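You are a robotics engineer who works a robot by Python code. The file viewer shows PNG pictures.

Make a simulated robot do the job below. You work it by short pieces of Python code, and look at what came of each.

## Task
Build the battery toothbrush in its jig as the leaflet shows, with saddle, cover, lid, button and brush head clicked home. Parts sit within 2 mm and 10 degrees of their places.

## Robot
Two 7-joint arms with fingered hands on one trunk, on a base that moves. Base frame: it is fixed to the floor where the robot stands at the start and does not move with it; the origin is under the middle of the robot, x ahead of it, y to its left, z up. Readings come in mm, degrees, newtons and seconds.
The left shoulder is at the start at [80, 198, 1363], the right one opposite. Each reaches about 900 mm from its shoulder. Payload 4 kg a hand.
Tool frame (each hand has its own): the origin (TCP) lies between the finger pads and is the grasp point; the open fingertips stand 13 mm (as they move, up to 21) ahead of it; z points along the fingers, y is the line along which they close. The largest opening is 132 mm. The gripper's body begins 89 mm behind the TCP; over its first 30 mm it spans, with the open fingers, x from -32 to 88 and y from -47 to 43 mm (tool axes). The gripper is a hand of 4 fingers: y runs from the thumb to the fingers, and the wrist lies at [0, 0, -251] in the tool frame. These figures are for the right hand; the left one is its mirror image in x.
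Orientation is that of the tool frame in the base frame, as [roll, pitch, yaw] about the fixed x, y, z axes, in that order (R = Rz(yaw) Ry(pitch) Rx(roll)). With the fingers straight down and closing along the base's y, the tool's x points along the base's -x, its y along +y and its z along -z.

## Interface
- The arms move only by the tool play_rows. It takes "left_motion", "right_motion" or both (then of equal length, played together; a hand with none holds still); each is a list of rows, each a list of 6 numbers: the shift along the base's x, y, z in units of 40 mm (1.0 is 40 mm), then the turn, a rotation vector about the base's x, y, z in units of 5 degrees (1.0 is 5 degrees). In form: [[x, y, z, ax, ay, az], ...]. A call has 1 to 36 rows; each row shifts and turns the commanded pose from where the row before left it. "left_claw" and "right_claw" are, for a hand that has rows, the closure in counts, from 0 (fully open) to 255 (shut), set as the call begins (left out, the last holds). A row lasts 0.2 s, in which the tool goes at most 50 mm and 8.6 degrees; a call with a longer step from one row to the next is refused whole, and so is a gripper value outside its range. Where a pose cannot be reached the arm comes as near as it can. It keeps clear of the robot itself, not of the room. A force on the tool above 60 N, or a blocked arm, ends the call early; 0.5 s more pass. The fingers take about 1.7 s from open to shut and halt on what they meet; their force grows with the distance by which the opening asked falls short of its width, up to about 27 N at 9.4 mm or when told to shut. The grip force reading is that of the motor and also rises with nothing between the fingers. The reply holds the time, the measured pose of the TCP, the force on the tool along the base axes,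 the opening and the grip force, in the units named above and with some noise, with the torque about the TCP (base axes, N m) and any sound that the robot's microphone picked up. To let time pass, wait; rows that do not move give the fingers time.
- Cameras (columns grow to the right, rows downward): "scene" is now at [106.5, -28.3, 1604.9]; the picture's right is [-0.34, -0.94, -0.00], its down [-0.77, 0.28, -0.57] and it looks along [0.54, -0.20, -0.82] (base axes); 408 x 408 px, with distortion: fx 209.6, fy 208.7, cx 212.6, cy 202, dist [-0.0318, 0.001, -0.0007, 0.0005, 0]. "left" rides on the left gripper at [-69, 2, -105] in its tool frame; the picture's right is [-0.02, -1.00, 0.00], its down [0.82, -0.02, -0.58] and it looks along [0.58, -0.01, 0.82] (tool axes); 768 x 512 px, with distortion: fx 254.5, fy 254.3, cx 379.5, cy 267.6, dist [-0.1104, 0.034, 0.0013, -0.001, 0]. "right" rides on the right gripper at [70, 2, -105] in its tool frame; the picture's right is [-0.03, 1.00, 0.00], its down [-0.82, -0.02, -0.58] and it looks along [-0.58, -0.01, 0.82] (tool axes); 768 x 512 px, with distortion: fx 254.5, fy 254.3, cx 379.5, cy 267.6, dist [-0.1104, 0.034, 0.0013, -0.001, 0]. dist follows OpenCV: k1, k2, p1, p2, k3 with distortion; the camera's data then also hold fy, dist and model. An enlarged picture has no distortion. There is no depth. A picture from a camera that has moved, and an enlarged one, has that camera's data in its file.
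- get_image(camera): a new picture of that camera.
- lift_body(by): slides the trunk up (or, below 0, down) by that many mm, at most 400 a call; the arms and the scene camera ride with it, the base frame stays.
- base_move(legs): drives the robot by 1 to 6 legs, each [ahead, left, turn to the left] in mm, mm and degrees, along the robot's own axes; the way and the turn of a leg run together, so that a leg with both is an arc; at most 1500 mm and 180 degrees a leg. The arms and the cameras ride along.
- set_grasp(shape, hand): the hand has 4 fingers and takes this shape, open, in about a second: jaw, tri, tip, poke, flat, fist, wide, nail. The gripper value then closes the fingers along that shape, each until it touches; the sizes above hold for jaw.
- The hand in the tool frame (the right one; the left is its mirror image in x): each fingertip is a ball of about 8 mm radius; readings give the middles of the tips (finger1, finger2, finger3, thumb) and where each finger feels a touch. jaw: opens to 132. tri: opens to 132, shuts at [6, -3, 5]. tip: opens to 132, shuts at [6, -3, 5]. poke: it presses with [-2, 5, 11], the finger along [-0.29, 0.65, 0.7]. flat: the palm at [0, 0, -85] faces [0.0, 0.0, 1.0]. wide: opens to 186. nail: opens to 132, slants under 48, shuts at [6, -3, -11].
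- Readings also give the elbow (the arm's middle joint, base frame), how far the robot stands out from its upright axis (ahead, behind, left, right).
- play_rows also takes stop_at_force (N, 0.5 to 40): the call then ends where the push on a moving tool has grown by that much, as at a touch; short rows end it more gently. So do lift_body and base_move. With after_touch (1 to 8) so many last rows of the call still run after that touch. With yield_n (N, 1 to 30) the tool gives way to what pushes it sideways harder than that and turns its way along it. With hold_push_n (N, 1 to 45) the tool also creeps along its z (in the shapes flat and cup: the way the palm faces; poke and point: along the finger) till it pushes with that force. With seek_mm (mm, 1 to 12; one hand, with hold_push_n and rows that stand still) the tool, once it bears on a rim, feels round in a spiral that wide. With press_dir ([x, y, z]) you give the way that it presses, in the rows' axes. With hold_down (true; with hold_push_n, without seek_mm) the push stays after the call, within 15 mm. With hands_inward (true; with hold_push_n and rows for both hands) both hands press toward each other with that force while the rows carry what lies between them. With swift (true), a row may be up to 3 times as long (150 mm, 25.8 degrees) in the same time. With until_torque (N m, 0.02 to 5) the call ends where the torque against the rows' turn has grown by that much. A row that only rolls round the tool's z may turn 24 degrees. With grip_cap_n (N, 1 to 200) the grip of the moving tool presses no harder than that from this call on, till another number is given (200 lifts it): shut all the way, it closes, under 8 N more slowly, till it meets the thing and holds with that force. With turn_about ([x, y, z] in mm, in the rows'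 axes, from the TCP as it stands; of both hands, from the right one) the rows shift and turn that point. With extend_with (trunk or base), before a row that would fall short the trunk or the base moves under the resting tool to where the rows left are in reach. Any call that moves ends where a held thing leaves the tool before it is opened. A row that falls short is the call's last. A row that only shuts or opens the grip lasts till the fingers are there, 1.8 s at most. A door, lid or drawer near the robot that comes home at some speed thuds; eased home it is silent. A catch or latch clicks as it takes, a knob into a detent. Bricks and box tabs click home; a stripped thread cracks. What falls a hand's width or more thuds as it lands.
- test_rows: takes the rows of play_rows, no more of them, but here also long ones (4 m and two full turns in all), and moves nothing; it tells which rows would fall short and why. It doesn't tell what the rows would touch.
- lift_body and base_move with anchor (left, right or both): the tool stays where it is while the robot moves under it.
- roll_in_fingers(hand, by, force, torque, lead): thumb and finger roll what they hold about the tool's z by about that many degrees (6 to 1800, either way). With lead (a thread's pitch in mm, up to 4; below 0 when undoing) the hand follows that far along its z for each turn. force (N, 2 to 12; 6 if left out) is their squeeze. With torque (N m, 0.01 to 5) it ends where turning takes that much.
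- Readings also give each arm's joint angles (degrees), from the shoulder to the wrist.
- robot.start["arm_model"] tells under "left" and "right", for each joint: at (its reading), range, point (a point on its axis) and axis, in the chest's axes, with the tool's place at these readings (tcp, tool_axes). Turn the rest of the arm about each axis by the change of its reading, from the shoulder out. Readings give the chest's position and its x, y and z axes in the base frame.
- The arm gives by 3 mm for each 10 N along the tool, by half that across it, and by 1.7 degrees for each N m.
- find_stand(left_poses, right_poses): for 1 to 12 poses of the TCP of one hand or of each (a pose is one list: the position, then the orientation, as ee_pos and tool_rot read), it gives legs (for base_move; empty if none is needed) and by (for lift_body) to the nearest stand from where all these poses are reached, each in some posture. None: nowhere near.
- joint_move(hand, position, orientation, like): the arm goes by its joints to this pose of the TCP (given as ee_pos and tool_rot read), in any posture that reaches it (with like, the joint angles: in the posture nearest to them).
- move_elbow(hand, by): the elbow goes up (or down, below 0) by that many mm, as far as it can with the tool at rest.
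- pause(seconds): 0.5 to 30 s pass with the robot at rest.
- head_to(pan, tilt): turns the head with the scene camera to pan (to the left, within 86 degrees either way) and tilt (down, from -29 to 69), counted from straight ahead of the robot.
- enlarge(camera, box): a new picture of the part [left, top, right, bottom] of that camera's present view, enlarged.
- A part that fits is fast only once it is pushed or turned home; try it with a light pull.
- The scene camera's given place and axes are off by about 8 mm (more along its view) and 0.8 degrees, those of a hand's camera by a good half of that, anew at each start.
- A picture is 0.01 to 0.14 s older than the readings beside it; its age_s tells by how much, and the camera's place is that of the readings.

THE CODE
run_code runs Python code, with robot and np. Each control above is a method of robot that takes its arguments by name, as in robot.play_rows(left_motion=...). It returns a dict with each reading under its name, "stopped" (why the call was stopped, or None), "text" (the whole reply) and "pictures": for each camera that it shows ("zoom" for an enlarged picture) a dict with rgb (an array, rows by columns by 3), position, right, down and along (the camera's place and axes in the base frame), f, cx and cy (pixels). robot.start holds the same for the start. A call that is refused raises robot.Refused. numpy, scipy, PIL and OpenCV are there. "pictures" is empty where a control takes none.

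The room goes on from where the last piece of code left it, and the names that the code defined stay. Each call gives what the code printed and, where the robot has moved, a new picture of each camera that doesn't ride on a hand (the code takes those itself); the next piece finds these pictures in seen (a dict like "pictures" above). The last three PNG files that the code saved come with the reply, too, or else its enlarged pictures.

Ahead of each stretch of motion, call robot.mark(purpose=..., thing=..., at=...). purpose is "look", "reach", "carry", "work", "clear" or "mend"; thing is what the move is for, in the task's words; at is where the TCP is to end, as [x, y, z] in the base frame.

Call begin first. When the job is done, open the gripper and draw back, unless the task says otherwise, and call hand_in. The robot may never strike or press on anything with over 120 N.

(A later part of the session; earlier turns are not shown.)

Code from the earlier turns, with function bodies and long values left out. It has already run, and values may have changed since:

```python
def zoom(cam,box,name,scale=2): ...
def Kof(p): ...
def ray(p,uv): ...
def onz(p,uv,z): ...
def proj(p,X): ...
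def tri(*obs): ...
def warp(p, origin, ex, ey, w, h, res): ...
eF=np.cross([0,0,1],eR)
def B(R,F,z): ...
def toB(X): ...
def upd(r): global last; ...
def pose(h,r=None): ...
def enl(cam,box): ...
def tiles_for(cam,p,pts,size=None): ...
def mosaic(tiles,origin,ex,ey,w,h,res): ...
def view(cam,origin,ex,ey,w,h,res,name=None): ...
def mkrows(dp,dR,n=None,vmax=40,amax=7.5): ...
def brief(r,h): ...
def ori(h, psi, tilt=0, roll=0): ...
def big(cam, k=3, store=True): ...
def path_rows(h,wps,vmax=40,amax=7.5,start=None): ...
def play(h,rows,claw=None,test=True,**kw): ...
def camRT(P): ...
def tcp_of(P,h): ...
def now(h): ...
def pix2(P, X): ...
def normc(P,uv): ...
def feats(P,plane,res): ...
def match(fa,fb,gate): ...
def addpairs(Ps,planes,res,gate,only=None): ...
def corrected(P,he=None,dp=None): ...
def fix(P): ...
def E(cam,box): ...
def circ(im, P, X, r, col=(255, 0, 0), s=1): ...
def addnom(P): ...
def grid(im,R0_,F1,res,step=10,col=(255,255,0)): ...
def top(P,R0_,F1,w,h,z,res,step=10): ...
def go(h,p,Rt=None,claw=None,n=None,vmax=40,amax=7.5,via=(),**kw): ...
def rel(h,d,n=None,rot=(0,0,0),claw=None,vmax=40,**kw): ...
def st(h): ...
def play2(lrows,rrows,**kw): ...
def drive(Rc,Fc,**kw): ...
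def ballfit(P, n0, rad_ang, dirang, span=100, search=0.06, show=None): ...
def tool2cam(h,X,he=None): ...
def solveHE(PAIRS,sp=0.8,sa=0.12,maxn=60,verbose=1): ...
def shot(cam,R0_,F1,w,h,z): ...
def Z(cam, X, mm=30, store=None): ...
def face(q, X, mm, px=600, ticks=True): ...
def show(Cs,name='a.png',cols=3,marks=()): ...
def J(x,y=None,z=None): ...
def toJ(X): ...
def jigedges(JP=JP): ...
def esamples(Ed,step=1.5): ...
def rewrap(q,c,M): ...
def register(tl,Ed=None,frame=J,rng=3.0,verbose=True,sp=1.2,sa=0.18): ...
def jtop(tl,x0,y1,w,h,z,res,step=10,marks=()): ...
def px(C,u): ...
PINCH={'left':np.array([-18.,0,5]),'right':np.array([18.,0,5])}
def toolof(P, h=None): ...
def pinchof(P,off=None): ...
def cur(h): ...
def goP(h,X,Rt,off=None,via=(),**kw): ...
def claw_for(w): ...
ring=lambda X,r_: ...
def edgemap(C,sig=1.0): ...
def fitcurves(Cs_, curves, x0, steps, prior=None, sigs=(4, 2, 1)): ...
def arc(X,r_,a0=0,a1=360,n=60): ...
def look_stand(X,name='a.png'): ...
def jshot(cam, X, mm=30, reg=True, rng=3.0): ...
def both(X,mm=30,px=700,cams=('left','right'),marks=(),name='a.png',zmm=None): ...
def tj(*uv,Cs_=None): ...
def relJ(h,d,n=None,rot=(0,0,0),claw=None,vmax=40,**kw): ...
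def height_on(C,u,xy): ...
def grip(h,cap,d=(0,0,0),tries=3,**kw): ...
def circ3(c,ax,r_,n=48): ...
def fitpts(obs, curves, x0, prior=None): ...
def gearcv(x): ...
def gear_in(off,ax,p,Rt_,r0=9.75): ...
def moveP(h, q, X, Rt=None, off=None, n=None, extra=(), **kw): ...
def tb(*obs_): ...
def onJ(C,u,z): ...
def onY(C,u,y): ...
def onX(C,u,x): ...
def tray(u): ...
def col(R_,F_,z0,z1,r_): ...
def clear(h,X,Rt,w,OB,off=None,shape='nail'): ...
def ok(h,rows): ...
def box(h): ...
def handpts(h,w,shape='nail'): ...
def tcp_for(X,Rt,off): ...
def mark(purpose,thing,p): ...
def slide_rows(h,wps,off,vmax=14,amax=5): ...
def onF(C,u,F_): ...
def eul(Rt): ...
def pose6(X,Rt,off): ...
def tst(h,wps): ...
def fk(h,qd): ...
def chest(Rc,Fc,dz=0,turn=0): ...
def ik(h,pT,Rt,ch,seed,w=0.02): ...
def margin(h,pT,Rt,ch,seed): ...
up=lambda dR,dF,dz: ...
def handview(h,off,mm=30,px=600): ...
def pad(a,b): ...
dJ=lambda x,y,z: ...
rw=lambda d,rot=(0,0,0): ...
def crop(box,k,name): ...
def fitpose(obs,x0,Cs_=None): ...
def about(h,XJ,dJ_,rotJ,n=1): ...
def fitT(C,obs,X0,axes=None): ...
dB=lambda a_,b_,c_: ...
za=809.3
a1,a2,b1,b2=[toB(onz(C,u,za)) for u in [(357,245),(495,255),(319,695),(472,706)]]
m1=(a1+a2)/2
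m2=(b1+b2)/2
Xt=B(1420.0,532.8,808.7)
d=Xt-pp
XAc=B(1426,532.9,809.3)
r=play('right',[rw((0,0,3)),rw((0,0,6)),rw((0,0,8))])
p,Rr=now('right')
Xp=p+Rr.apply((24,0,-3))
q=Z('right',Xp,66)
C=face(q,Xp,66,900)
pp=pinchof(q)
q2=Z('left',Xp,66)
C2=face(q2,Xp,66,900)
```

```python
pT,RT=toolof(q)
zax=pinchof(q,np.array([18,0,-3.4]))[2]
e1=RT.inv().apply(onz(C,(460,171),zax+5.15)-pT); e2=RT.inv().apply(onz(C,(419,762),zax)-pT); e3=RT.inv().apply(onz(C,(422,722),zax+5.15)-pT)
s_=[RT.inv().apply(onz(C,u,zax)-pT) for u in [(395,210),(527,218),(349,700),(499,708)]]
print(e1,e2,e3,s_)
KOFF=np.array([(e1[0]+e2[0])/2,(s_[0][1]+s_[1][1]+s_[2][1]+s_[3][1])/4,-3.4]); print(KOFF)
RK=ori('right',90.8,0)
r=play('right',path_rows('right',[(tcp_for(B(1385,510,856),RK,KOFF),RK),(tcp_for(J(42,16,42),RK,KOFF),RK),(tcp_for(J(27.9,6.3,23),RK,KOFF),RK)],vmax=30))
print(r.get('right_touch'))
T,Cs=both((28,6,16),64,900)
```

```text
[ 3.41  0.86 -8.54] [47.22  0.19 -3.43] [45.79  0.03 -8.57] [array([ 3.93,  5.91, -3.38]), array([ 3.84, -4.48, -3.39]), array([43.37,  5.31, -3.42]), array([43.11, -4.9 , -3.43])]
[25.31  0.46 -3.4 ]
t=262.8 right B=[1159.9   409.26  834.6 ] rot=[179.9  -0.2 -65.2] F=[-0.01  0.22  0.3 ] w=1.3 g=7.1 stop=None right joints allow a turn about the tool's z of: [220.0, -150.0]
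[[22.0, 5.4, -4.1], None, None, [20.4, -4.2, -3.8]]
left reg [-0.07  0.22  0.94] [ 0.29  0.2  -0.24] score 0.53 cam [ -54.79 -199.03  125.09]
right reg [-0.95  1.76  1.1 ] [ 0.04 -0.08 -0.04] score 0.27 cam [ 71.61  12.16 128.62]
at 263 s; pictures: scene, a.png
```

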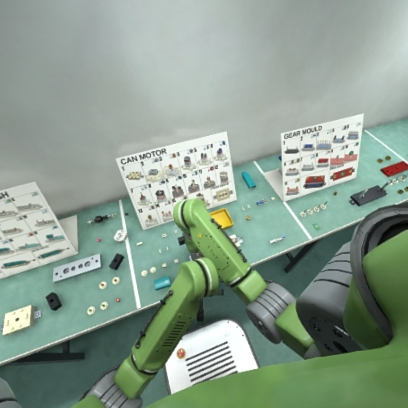

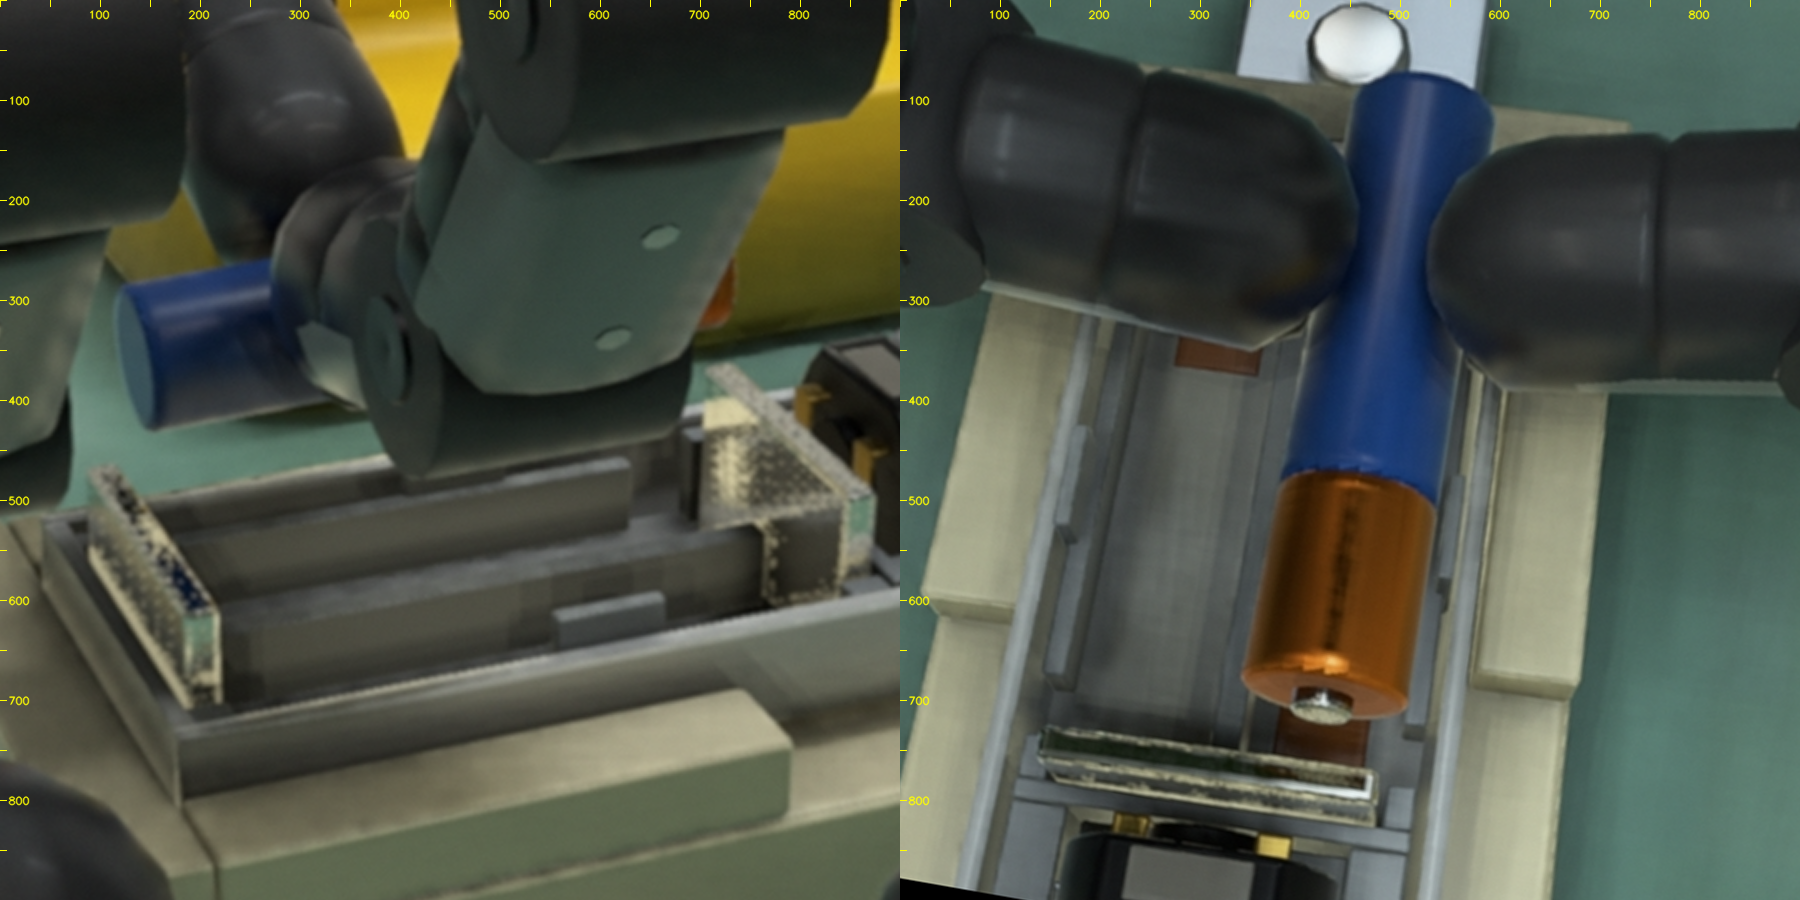

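```python
TR=T[1][0]; zax=toJ(pinchof(TR,KOFF))[2]; print('centre by tool',toJ(pinchof(TR,KOFF)))
print('rear end top',tj((130,284),(522,73)))
print('rear end centre',onY(Cs[0],(136,357),8.0))
print('nub',onJ(Cs[1],(421,712),zax),'rear top',onJ(Cs[1],(522,72),zax+5.15))
print('sides',[onJ(Cs[1],u,zax) for u in [(455,110),(593,122),(346,660),(511,680)]])
print('front plate',tj((708,366),(477,771)),tj((845,499),(146,730)))
print('rear plate',onJ(Cs[0],(116,463),16),onJ(Cs[0],(215,609),16))
print('divider',[onJ(Cs[1],u,8.1) for u in [(317,700),(343,703)]],'rib',[onJ(Cs[1],u,8.1) for u in [(505,735),(148,675),(173,680)]])
```

```text
centre by tool [27.09  8.05 26.23]
rear end top (array([ 5.94,  8.03, 31.38]), [0.4, 0.4])
rear end centre [ 5.77  8.   26.22]
nub [49.22  7.24 26.23] rear top [ 6.29  7.85 31.38]
sides [array([ 6.59,  3.36, 26.23]), array([ 6.21, 13.05, 26.23]), array([46.66,  2.19, 26.23]), array([46.48, 12.43, 26.23])]
front plate (array([50.6 , 10.94, 16.53]), [0.14, 0.14]) (array([ 50.65, -11.24,  15.87]), [0.1, 0.1])
rear plate [ 5.38 12.81 16.  ] [  5.08 -10.03  16.  ]
divider [array([45.44, -1.16,  8.1 ]), array([45.39,  0.72,  8.1 ])] rib [array([46.06, 12.56,  8.1 ]), array([ 45.34, -13.58,   8.1 ]), array([ 45.45, -11.71,   8.1 ])]
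at 263 s; pictures: none, as the robot has not moved
```

```python
rows=about('right',(27.8,7.7,26.2),(0.1,-1.55,-4.3),(0,0,1.2),2)
r=play('right',rows)
T,Cs=both((28,6,16),64,900)
TR=T[1][0]; zax=toJ(pinchof(TR,KOFF))[2]; print('centre by tool',toJ(pinchof(TR,KOFF)))
```

```text
t=263.7 right B=[1159.36  406.55  831.5 ] rot=[179.9   0.  -64.4] F=[ 0.57 -0.69 -0.2 ] w=1.3 g=7.4 stop=None right joints allow a turn about the tool's z of: [220.0, -150.0]
left reg [-0.41  0.72  1.62] [-0.    0.06 -0.18] score 0.51 cam [ -55.18 -198.62  125.77]
right reg [0.54 1.32 1.51] [ 0.04 -0.12 -0.08] score 0.3 cam [ 72.1   11.38 123.92]
centre by tool [27.53  6.43 21.59]
at 264 s; pictures: scene, a.png
```

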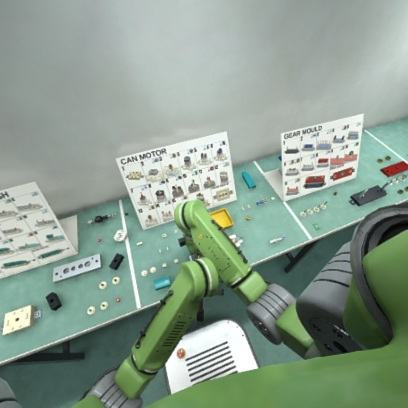

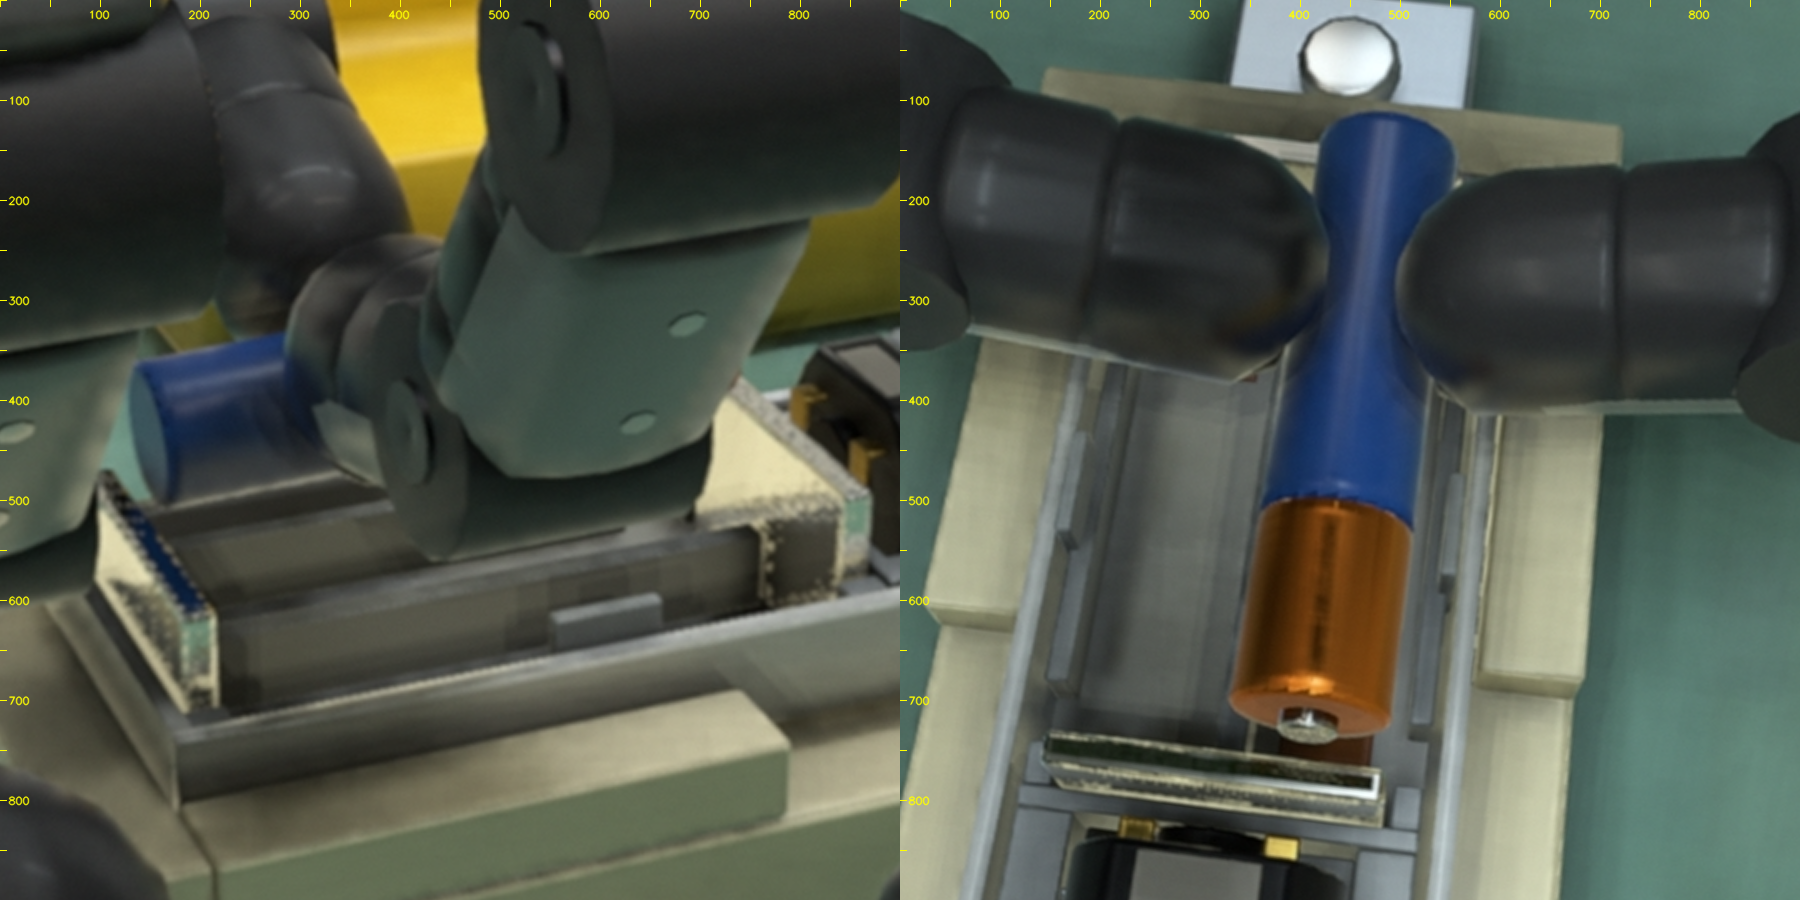

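```python
e_r=onY(Cs[0],(149,432),6.4); e_n=onJ(Cs[1],(407,731),zax)
print('rear',e_r,'nub',e_n,'sides',[onJ(Cs[1],u,zax) for u in [(419,160),(556,172),(332,685),(493,703)]])
print('front plate',onJ(Cs[1],(400,761),16),'rear plate',onY(Cs[0],(136,494),6.4))
print('divider',[onJ(Cs[1],u,8.1) for u in [(322,700),(348,738)]],'rib',[onJ(Cs[1],u,8.1) for u in [(513,722),(176,685)]])
```

```text
rear [ 5.98  6.4  21.27] nub [49.64  5.94 21.59] sides [array([ 7.96,  1.32, 21.59]), array([ 7.76, 11.31, 21.59]), array([47.29,  0.81, 21.59]), array([47.2 , 11.12, 21.59])]
front plate [50.45  5.45 16.  ] rear plate [ 4.86  6.4  16.72]
divider [array([45.19, -1.13,  8.1 ]), array([47.69,  1.12,  8.1 ])] rib [array([45.12, 12.66,  8.1 ]), array([ 45.37, -11.74,   8.1 ])]
at 264 s; pictures: none, as the robot has not moved
```

```python
rows=[rw(dJ(-0.05,0.15,-1.5))]+[rw(dJ(0,0,-1.5))]*7
r=play('right',rows,stop_at_force=3); print(r.get('right_touch'))
T,Cs=both((28,6,10),64,900)
TR=T[1][0]; print('centre by tool',toJ(pinchof(TR,KOFF)))
```

```text
t=265.8 right B=[1159.84  407.64  818.9 ] rot=[180.   -0.1 -64.4] F=[-0.01  0.22  2.7 ] w=1.4 g=7.0 stop=None right joints allow a turn about the tool's z of: [210.0, -150.0]
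[[22.2, 5.9, -4.4], None, None, [20.0, -4.9, -3.6]]
left reg [-0.53 -0.46  1.91] [ 0.13  0.19 -0.13] score 0.5 cam [ -55.24 -199.93  126.05]
right reg [-0.94  2.33  1.76] [ 0.06 -0.   -0.11] score 0.22 cam [ 71.04  11.64 112.18]
centre by tool [26.53  6.93  9.81]
at 266 s; pictures: scene, a.png
```

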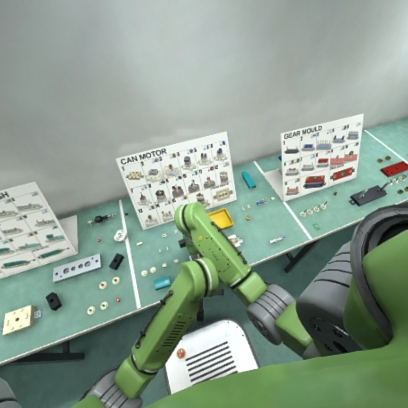

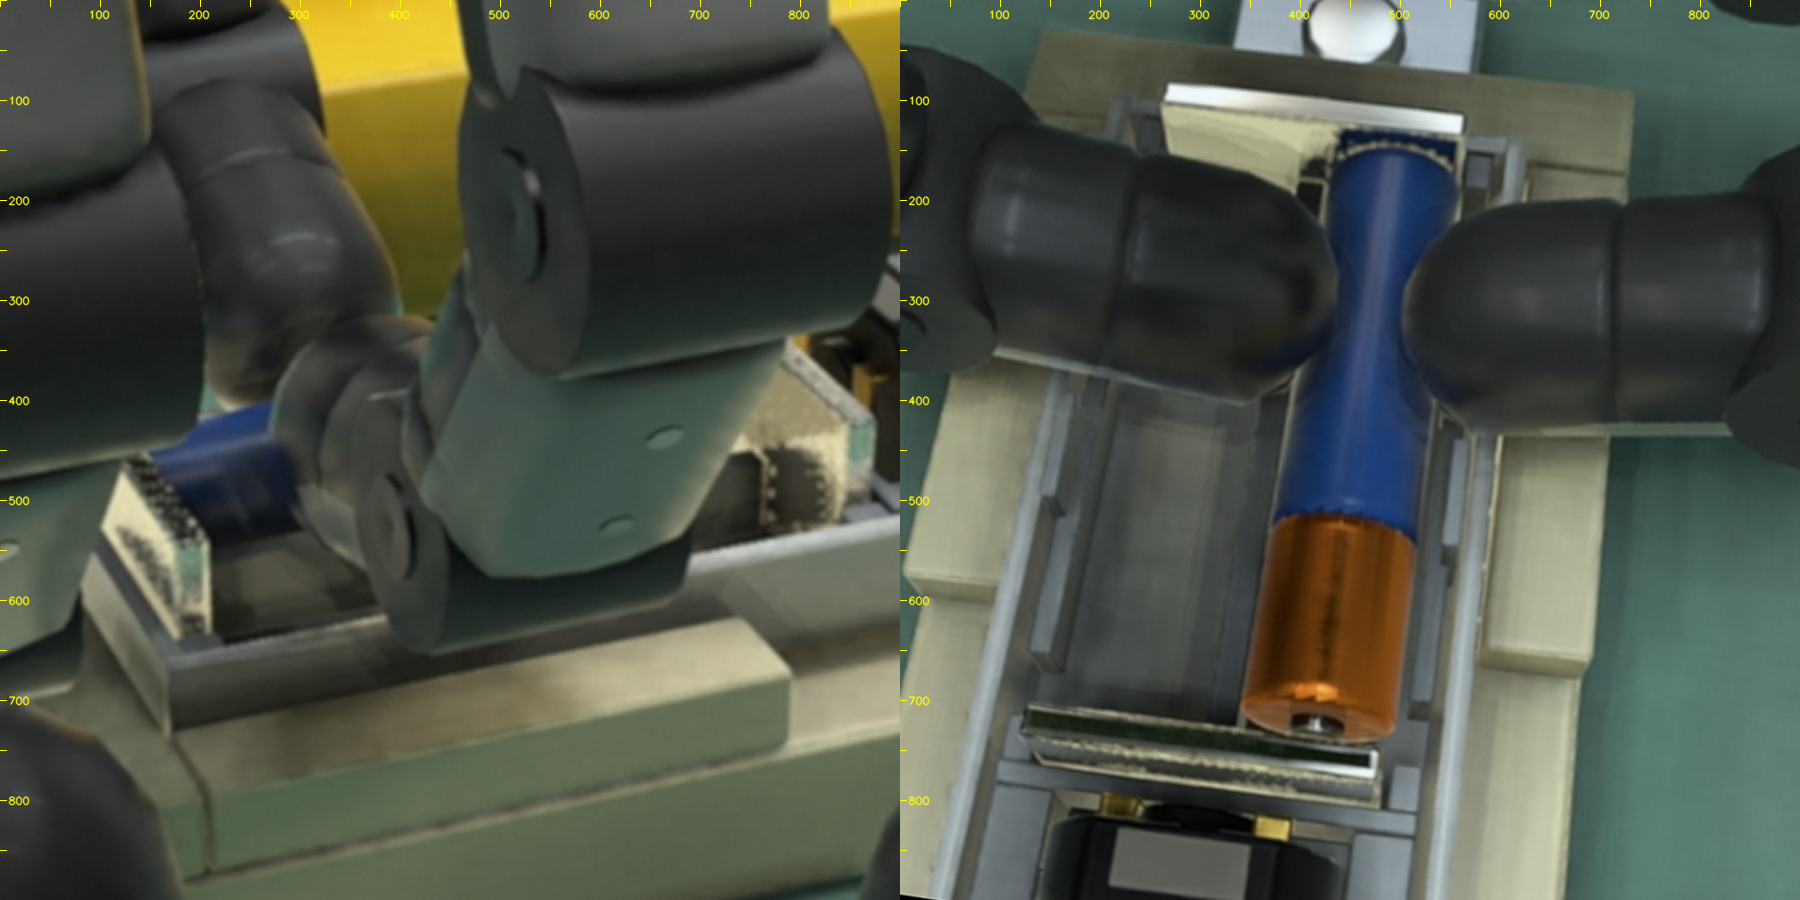

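```python
mark('clear','cell',now('right')[0]+np.array([0,0,20]))
r=play('right',[rw((0,0,0.6)),[0]*6,rw((0,0,0.6))],claw=claw_for(8),grip_cap_n=200); print(r.get('right_touch'))
r=play('right',[rw((0,0,3)),rw((0,0,6)),rw((0,0,9))])
T,Cs=both((28,6,10),64,900)
RKb=ori('right',-89,0)
XB=B(1506.5,534,809)
p0,R0=now('right')
W=[(p0+dJ(15,5,18),ori('right',75,0)),(B(1340,460,862),ori('right',0,0)),(tcp_for(XB+np.array([0,0,35])-dB(15,10,0),ori('right',-80,0),PINCH['right']),ori('right',-80,0)),(tcp_for(XB+np.array([0,0,12]),RKb,PINCH['right']),RKb)]
rowsB=path_rows('right',W,vmax=30,amax=8.4)
print(len(rowsB),robot.test_rows(right_motion=[list(map(float,x)) for x in rowsB])['text'][:400])
```

```text
t=267.2 right B=[1159.17  405.87  818.6 ] rot=[179.9  -0.1 -64.3] F=[ 0.02 -0.45  0.5 ] w=6.2 g=0.1 stop=None right joints allow a turn about the tool's z of: [210.0, -150.0]
[None, None, None, [14.2, -8.6, -3.4]]
t=268.5 right B=[1160.08  407.43  837.7 ] rot=[179.9   0.  -64.3] F=[-0.07 -0.41  0.3 ] w=7.8 g=0.1 stop=None right joints allow a turn about the tool's z of: [220.0, -150.0]
left reg [-0.08 -0.36  1.03] [ 0.39  0.29 -0.24] score 0.56 cam [ -54.8  -199.61  125.18]
right reg [-0.87  1.06  1.81] [0.06 0.02 0.04] score 0.3 cam [ 72.06  11.48 130.52]
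24 every row is in reach
right fingertips at the last pose, as now bent (base frame): [[1109.0, -1157.0, 827.0], [1124.0, -1190.0, 828.0], [1102.0, -1200.0, 828.0], [1087.0, -1167.0, 828.0]]
at 269 s; pictures: scene, a.png
```

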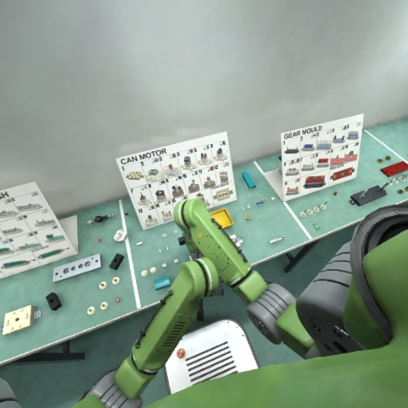

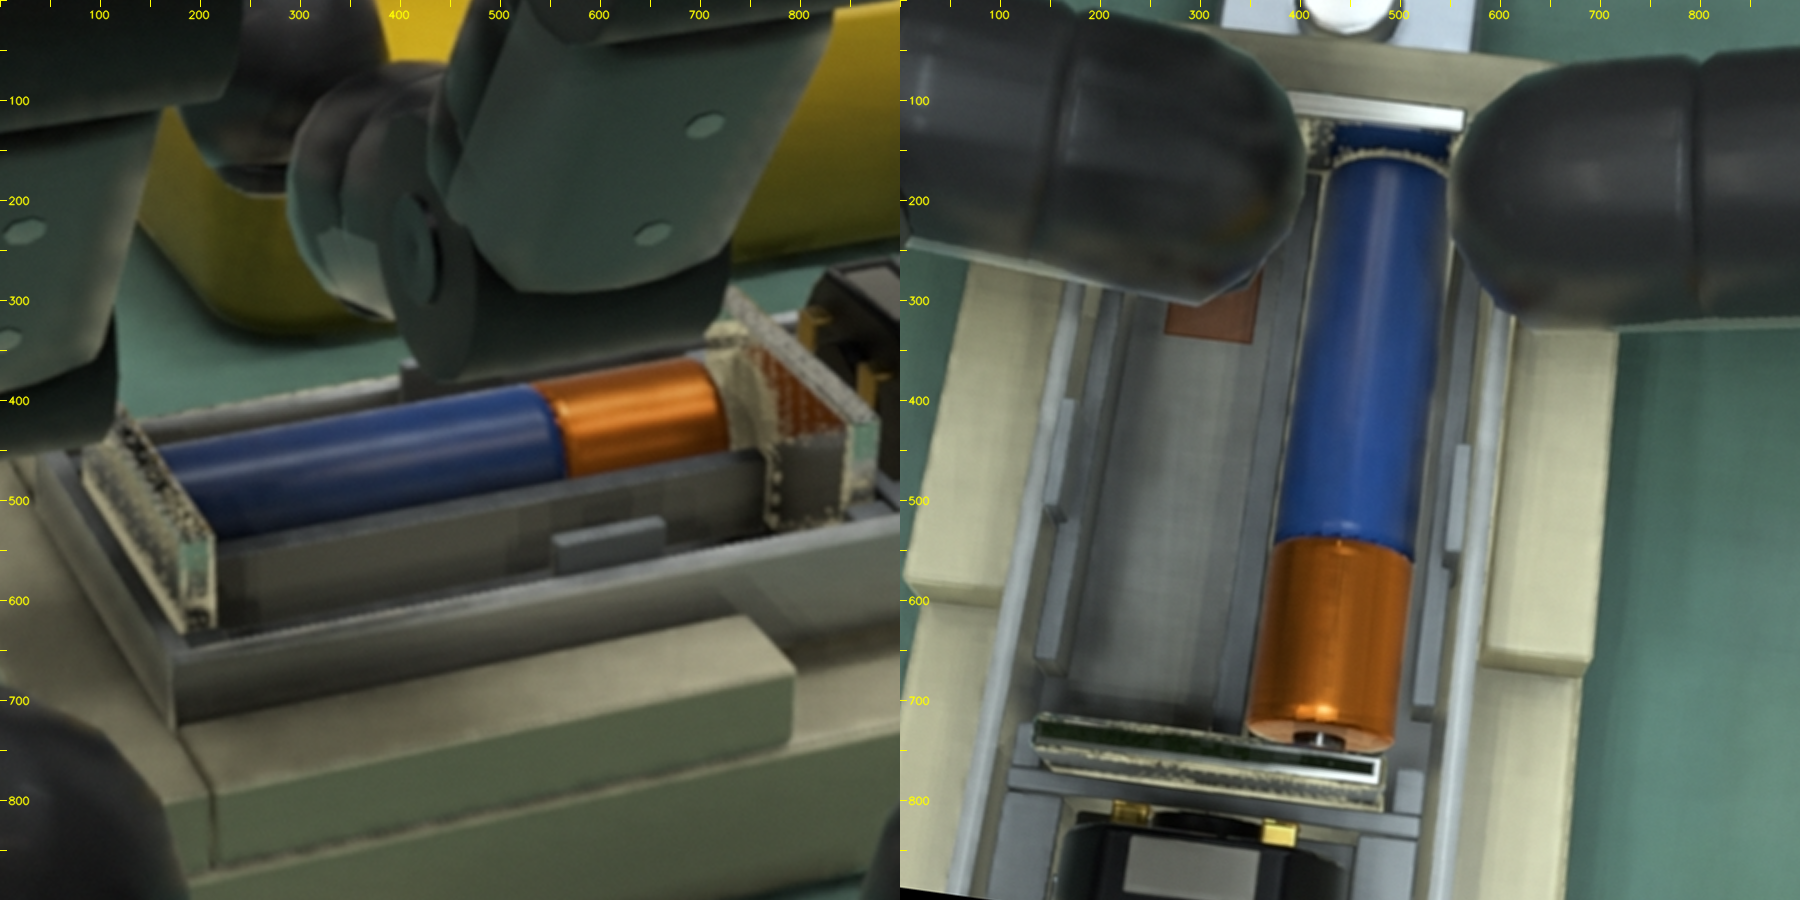

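```python
print(tj((530,384),(445,537)))
mark('reach','cell',tcp_for(XB,RKb,PINCH['right']))
r=play('right',rowsB,claw=claw_for(15))
XBc=B(1500.5,534,809.2)
q=Z('right',XBc,70); C=face(q,XBc,70,900); pp=pinchof(q); print(toB(pp)); st('right')
show([C],'a.png',1,marks=[pp,np.array([pp[0],pp[1],809.2])])
```

```text
(array([35.08,  6.87, 13.33]), [0.5, 0.5])
t=273.8 right B=[1525.05  534.85  816.9 ] rot=[-179.9   -0.6  114.9] F=[ 0.11 -1.47  0.4 ] w=13.8 g=0.1 stop=None right joints allow a turn about the tool's z of: [60.0, -290.0]
[1508.02  534.79  820.09]
right TCP [1525.99  535.13  817.25] psi,tilt,roll [-88.88  -0.46  -0.2 ]
at 274 s; pictures: scene, a.png
```

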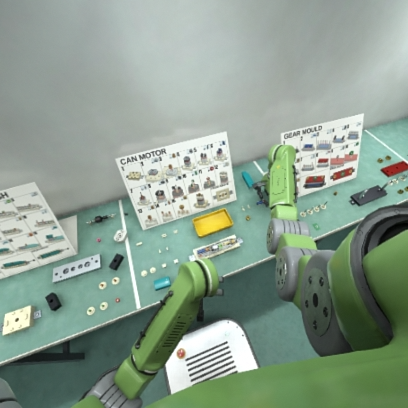

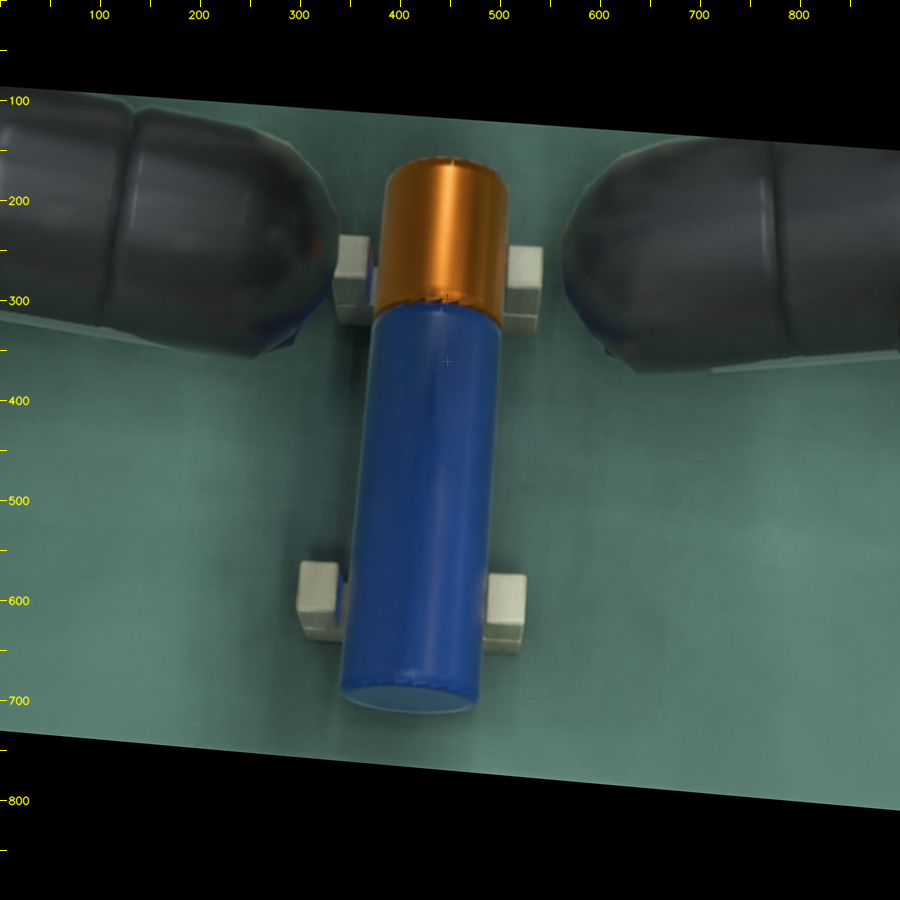

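```python
za=809.2
a1,a2,b1,b2=[toB(onz(C,u,za)) for u in [(383,210),(508,217),(342,670),(480,678)]]
print(a1,a2,b1,b2,np.linalg.norm(a1-a2),np.linalg.norm(b1-b2))
print('posts',[toB(onz(C,u,809.2)) for u in [(352,277),(524,288),(319,561),(507,574)]])
print('ends',toB(onz(C,(449,157),za+5.15)),toB(onz(C,(410,684),za+5.15)))
m1=(a1+a2)/2; m2=(b1+b2)/2; print(m1,m2,np.degrees(np.arctan2(m1[1]-m2[1],m1[0]-m2[0])))
```

```text
[1521.19  541.17  809.2 ] [1521.36  530.83  809.2 ] [1482.49  540.52  809.2 ] [1482.7   530.32  809.2 ] 10.338921353268473 10.197841321076897
posts [array([1514.83,  543.09,  809.2 ]), array([1514.95,  529.11,  809.2 ]), array([1490.69,  543.13,  809.2 ]), array([1490.81,  528.87,  809.2 ])]
ends [1523.51  535.88  814.35] [1480.71  535.2   814.35]
[1521.28  536.    809.2 ] [1482.59  535.42  809.2 ] 0.8607801586783264
at 274 s; pictures: none, as the robot has not moved
```

```python
Xt=B(1508.6,535.8,808.5); d=Xt-pp; print(toB(pp+d)-toB(pp))
rot=np.array(eF)*(-0.45)
r=play('right',[rw(d*np.array([1,1,0.3]),rot),rw(d*np.array([0,0,0.3])),rw(d*np.array([0,0,0.25])),rw(d*np.array([0,0,0.15]))],stop_at_force=4)
st('right')
XBc=B(1502.7,535.7,809.2)
q=Z('right',XBc,66); C=face(q,XBc,66,900); pp=pinchof(q); print(toB(pp))
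show([C],'a.png',1,marks=[pp])
```

```text
[  0.58   1.01 -11.59]
t=274.9 right B=[1523.87  536.13  805.4 ] rot=[-179.6    0.   115. ] F=[-0.11  0.49 -0.3 ] w=13.8 g=0.0 stop=None right joints allow a turn about the tool's z of: [60.0, -290.0]
right TCP [1524.48  534.59  805.49] psi,tilt,roll [-88.75  -0.1   -0.46]
[1506.49  534.22  808.22]
at 275 s; pictures: scene, a.png
```

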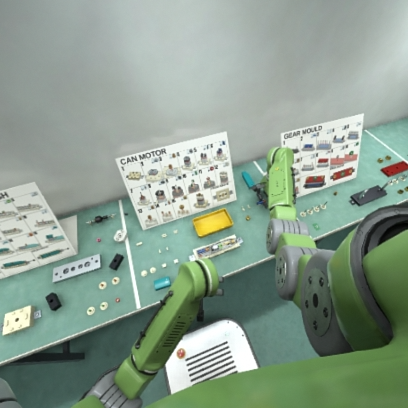

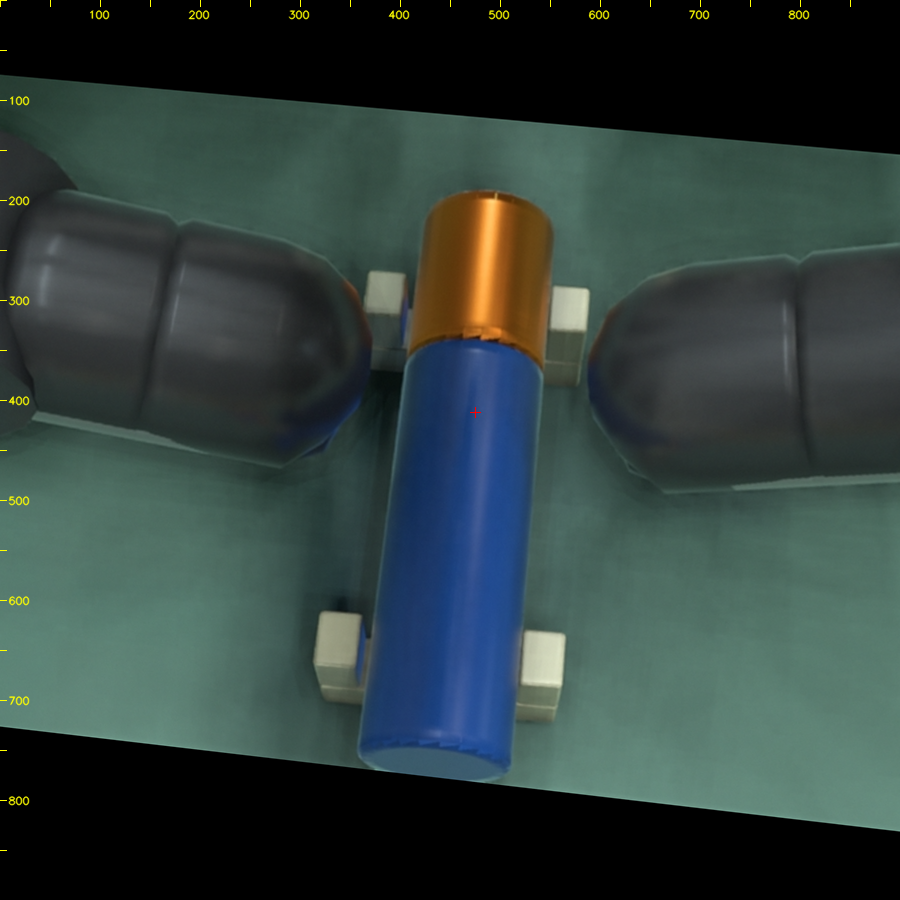

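```python
r=play('right',[rw(dB(0.5,0.5,0))]+[[0]*6]*4,claw=255,grip_cap_n=7)
print(r['right_fingertips'],r.get('right_touch'))
assert r['right_grip_force']>2.5 and r.get('right_touch')
mark('carry','cell',tcp_for(J(22,-6.4,12),ori('right',90.8,0),PINCH['right']))
r=play('right',[rw((0,0,3)),rw((0,0,6)),rw((0,0,8))])
print(r['right_fingertips'],r.get('right_touch'))
p,Rr=now('right'); Xp=p+Rr.apply((24,0,-3))
q=Z('right',Xp,70); C=face(q,Xp,70,900); pp=pinchof(q); print(toB(pp))
show([C],'a.png',1,marks=[pp])
```

```text
t=276.5 right B=[1525.34  537.23  804.5 ] rot=[-179.6   -0.1  114.9] F=[0.93 1.12 1.8 ] w=1.2 g=6.9 stop=None right joints allow a turn about the tool's z of: [60.0, -290.0]
[[17.7, 10.4, -10.0], [-18.5, 5.7, -11.3], [-17.9, -6.3, -12.0], [17.9, -10.0, -9.9]] [[17.2, 3.5, -3.2], None, None, [16.2, -6.1, -4.5]]
t=277.5 right B=[1525.83  534.39  822.9 ] rot=[-179.7    0.   115. ] F=[ 0.23 -0.21 -0.4 ] w=1.0 g=6.5 stop=None right joints allow a turn about the tool's z of: [60.0, -290.0]
[[17.7, 10.4, -10.0], [-18.2, 5.2, -12.5], [-17.9, -6.3, -12.0], [17.9, -10.0, -9.9]] [[18.0, 3.6, -3.4], None, None, [15.3, -6.2, -4.0]]
[1508.45  534.82  824.64]
at 277 s; pictures: scene, a.png
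```

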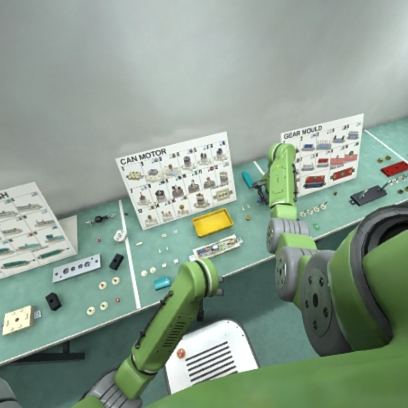

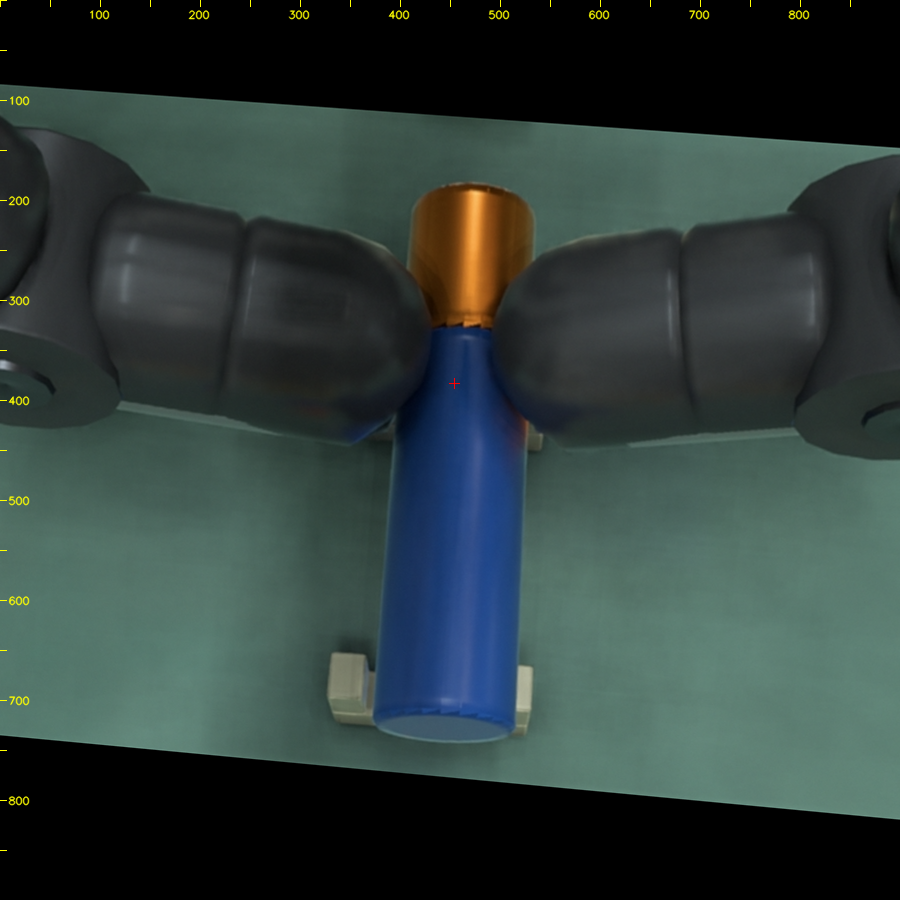

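```python
pT,RT=toolof(q)
zax=pinchof(q,np.array([18,0,-3.4]))[2]
e1=RT.inv().apply(onz(C,(474,183),zax+5.15)-pT); e3=RT.inv().apply(onz(C,(445,712),zax+5.15)-pT)
s_=[RT.inv().apply(onz(C,u,zax)-pT) for u in [(411,225),(535,232),(375,695),(517,702)]]
print(e1,e3,s_)
ya=(s_[0][1]+s_[1][1])/2; yb=(s_[2][1]+s_[3][1])/2; skew=np.degrees(np.arctan2(yb-ya,s_[2][0]-s_[0][0])); print(skew)
KOFF=np.array([(e1[0]-1.4+e3[0])/2,(ya+yb)/2,-3.4]); print(KOFF)
RK=ori('right',90.8+skew,0)
dirv=RK.apply([1,np.tan(np.radians(skew)),0]); print(toJ(J(0,0,0)+dirv))
W=[(tcp_for(B(1490,522,852),ori('right',-75,0),KOFF),ori('right',-75,0)),(tcp_for(B(1340,455,862),ori('right',10,0),KOFF),ori('right',10,0)),(tcp_for(J(38,-3,40),RK,KOFF),RK),(tcp_for(J(27.9,-6.6,23),RK,KOFF),RK)]
r=play('right',path_rows('right',W,vmax=30,amax=8.4))
print(r.get('right_touch'))
T,Cs=both((28,-6,16),64,900)
TR=T[1][0]; zax=toJ(pinchof(TR,KOFF))[2]; print('centre by tool',toJ(pinchof(TR,KOFF)))
```

```text
[ 2.95 -0.61 -8.54] [46.07 -1.19 -8.56] [array([ 3.91,  4.54, -3.42]), array([ 3.92, -5.8 , -3.36]), array([43.88,  4.05, -3.44]), array([43.72, -6.16, -3.38])]
-0.614562229853778
[23.81 -0.84 -3.4 ]
[1. 0. 0.]
t=282.8 right B=[1160.32  395.62  832.3 ] rot=[179.8   0.5 -65.9] F=[ 0.55 -0.24 -0.7 ] w=1.1 g=7.0 stop=None right joints allow a turn about the tool's z of: [220.0, -150.0]
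[[17.8, 3.7, -3.3], None, None, [18.2, -6.2, -3.4]]
left reg [-0.22  0.16  0.58] [ 0.44  0.24 -0.33] score 0.48 cam [ -54.9  -199.22  124.72]
right reg [-0.62  2.38  0.65] [ 0.06 -0.22 -0.06] score 0.27 cam [ 72.65  -2.37 125.35]
centre by tool [26.02 -4.86 23.22]
at 283 s; pictures: scene, a.png
```

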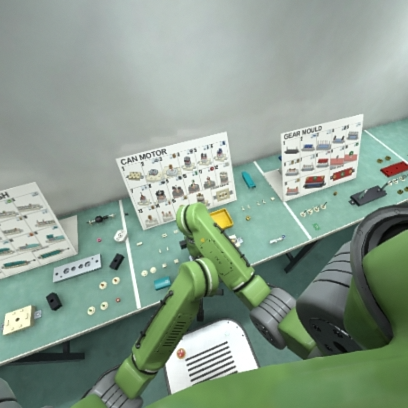

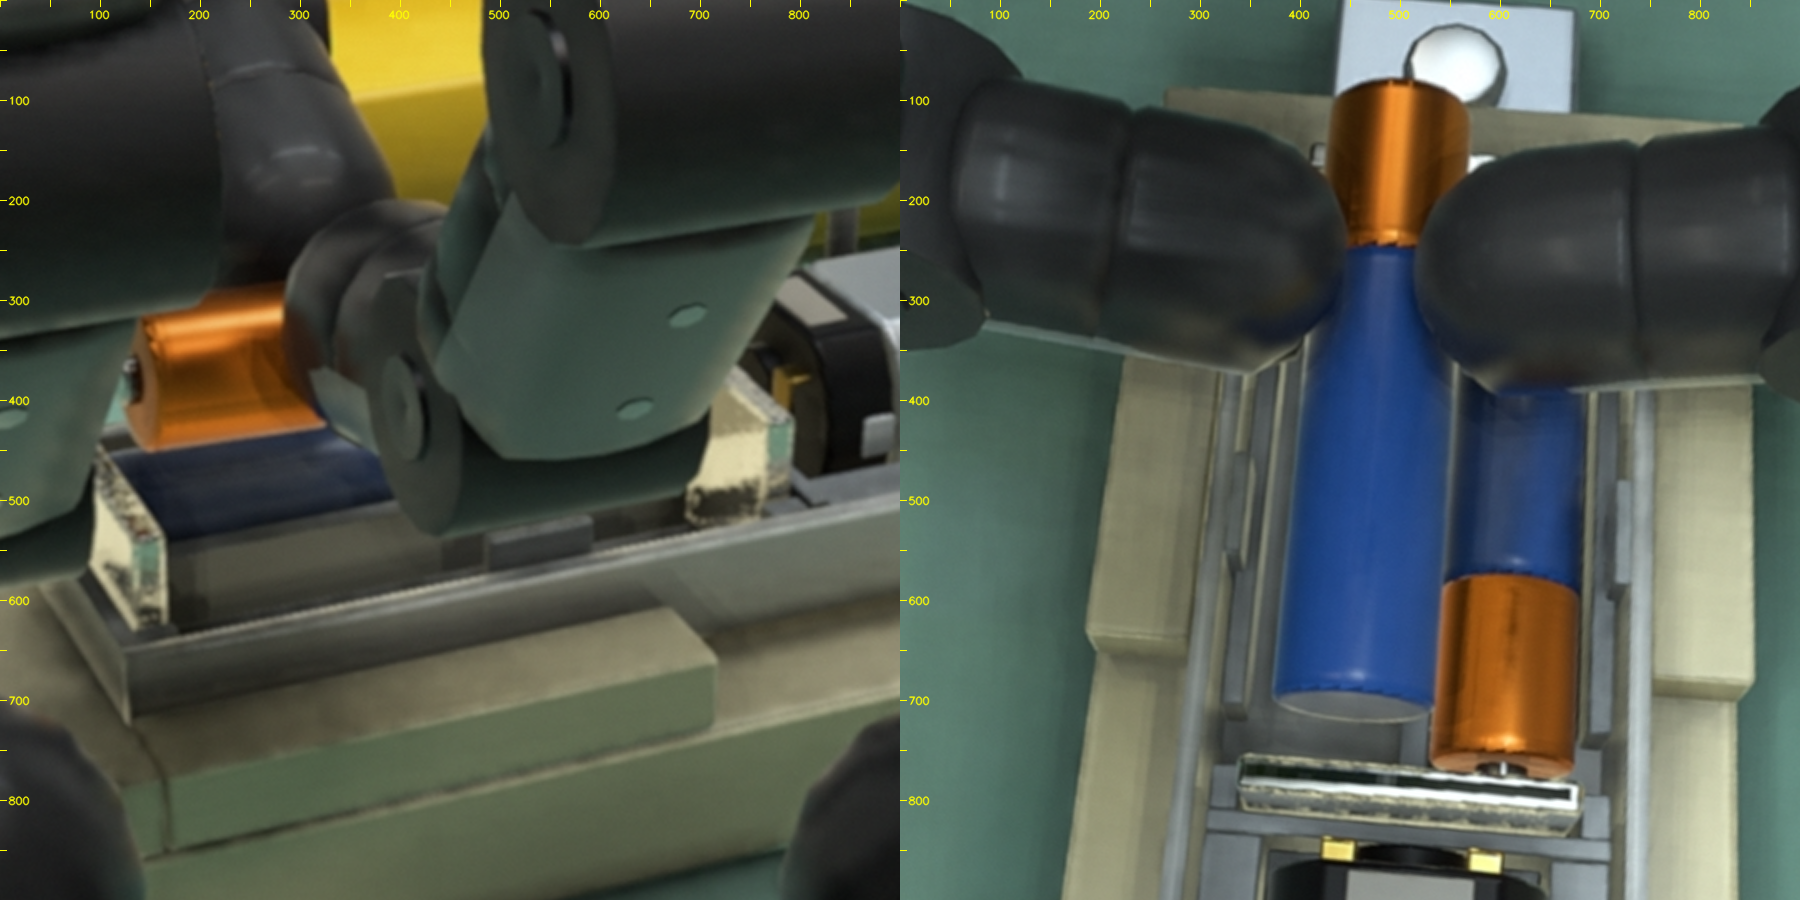

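```python
print('front end top',onJ(Cs[1],(455,690),zax+5.15),'bottom',onJ(Cs[1],(453,722),zax-5.15),'rear top',onJ(Cs[1],(503,79),zax+5.15))
print('sides',[onJ(Cs[1],u,zax) for u in [(431,125),(569,133),(375,680),(534,695)]])
print('nub L',onY(Cs[0],(126,378),-4.7),'body end bottom L',onY(Cs[0],(152,450),-6.5))
print('front plate',onJ(Cs[1],(455,763),16),'rear plate',onJ(Cs[0],(163,534),16))
print('divider',[onJ(Cs[1],u,8.1) for u in [(402+100,740),(527,742)]],'rib',[onJ(Cs[1],u,8.1) for u in [(345,705),(686,735)]])
print('cell A sides',[onJ(Cs[1],u,7.2) for u in [(534,740),(676,750)]])
```

```text
front end top [48.45 -4.01 28.37] bottom [48.02 -4.14 18.07] rear top [ 5.05 -4.14 28.37]
sides [array([ 5.83, -9.14, 23.22]), array([ 5.69,  0.82, 23.22]), array([46.93, -9.16, 23.22]), array([47.08,  0.86, 23.22])]
nub L [ 4.74 -4.7  25.57] body end bottom L [ 5.77 -6.5  20.73]
front plate [50.26 -3.82 16.  ] rear plate [ 5.24 -9.8  16.  ]
divider [array([46.74, -0.73,  8.1 ]), array([46.73,  1.05,  8.1 ])] rib [array([ 45.12, -12.13,   8.1 ]), array([45.31, 12.31,  8.1 ])]
cell A sides [array([46.35,  1.57,  7.2 ]), array([46.25, 11.74,  7.2 ])]
at 283 s; pictures: none, as the robot has not moved
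```

```python
r=play('right',[rw(dJ(1.45,-2.2,-1.2))])
T,Cs=both((28,-6,16),64,900)
TR=T[1][0]; zax=toJ(pinchof(TR,KOFF))[2]; print('centre by tool',toJ(pinchof(TR,KOFF)))
```

```text
t=283.4 right B=[1162.44  391.51  830.3 ] rot=[179.9   0.5 -66. ] F=[ 0.14 -0.17 -0.2 ] w=1.1 g=6.9 stop=None right joints allow a turn about the tool's z of: [220.0, -150.0]
left reg [-0.23 -0.21  1.55] [ 0.23  0.26 -0.19] score 0.48 cam [ -54.95 -199.68  125.8 ]
right reg [-1.29  1.44  0.76] [-0.03 -0.18 -0.02] score 0.31 cam [ 74.28  -5.03 124.37]
centre by tool [27.61 -7.53 22.26]
at 283 s; pictures: scene, a.png
```

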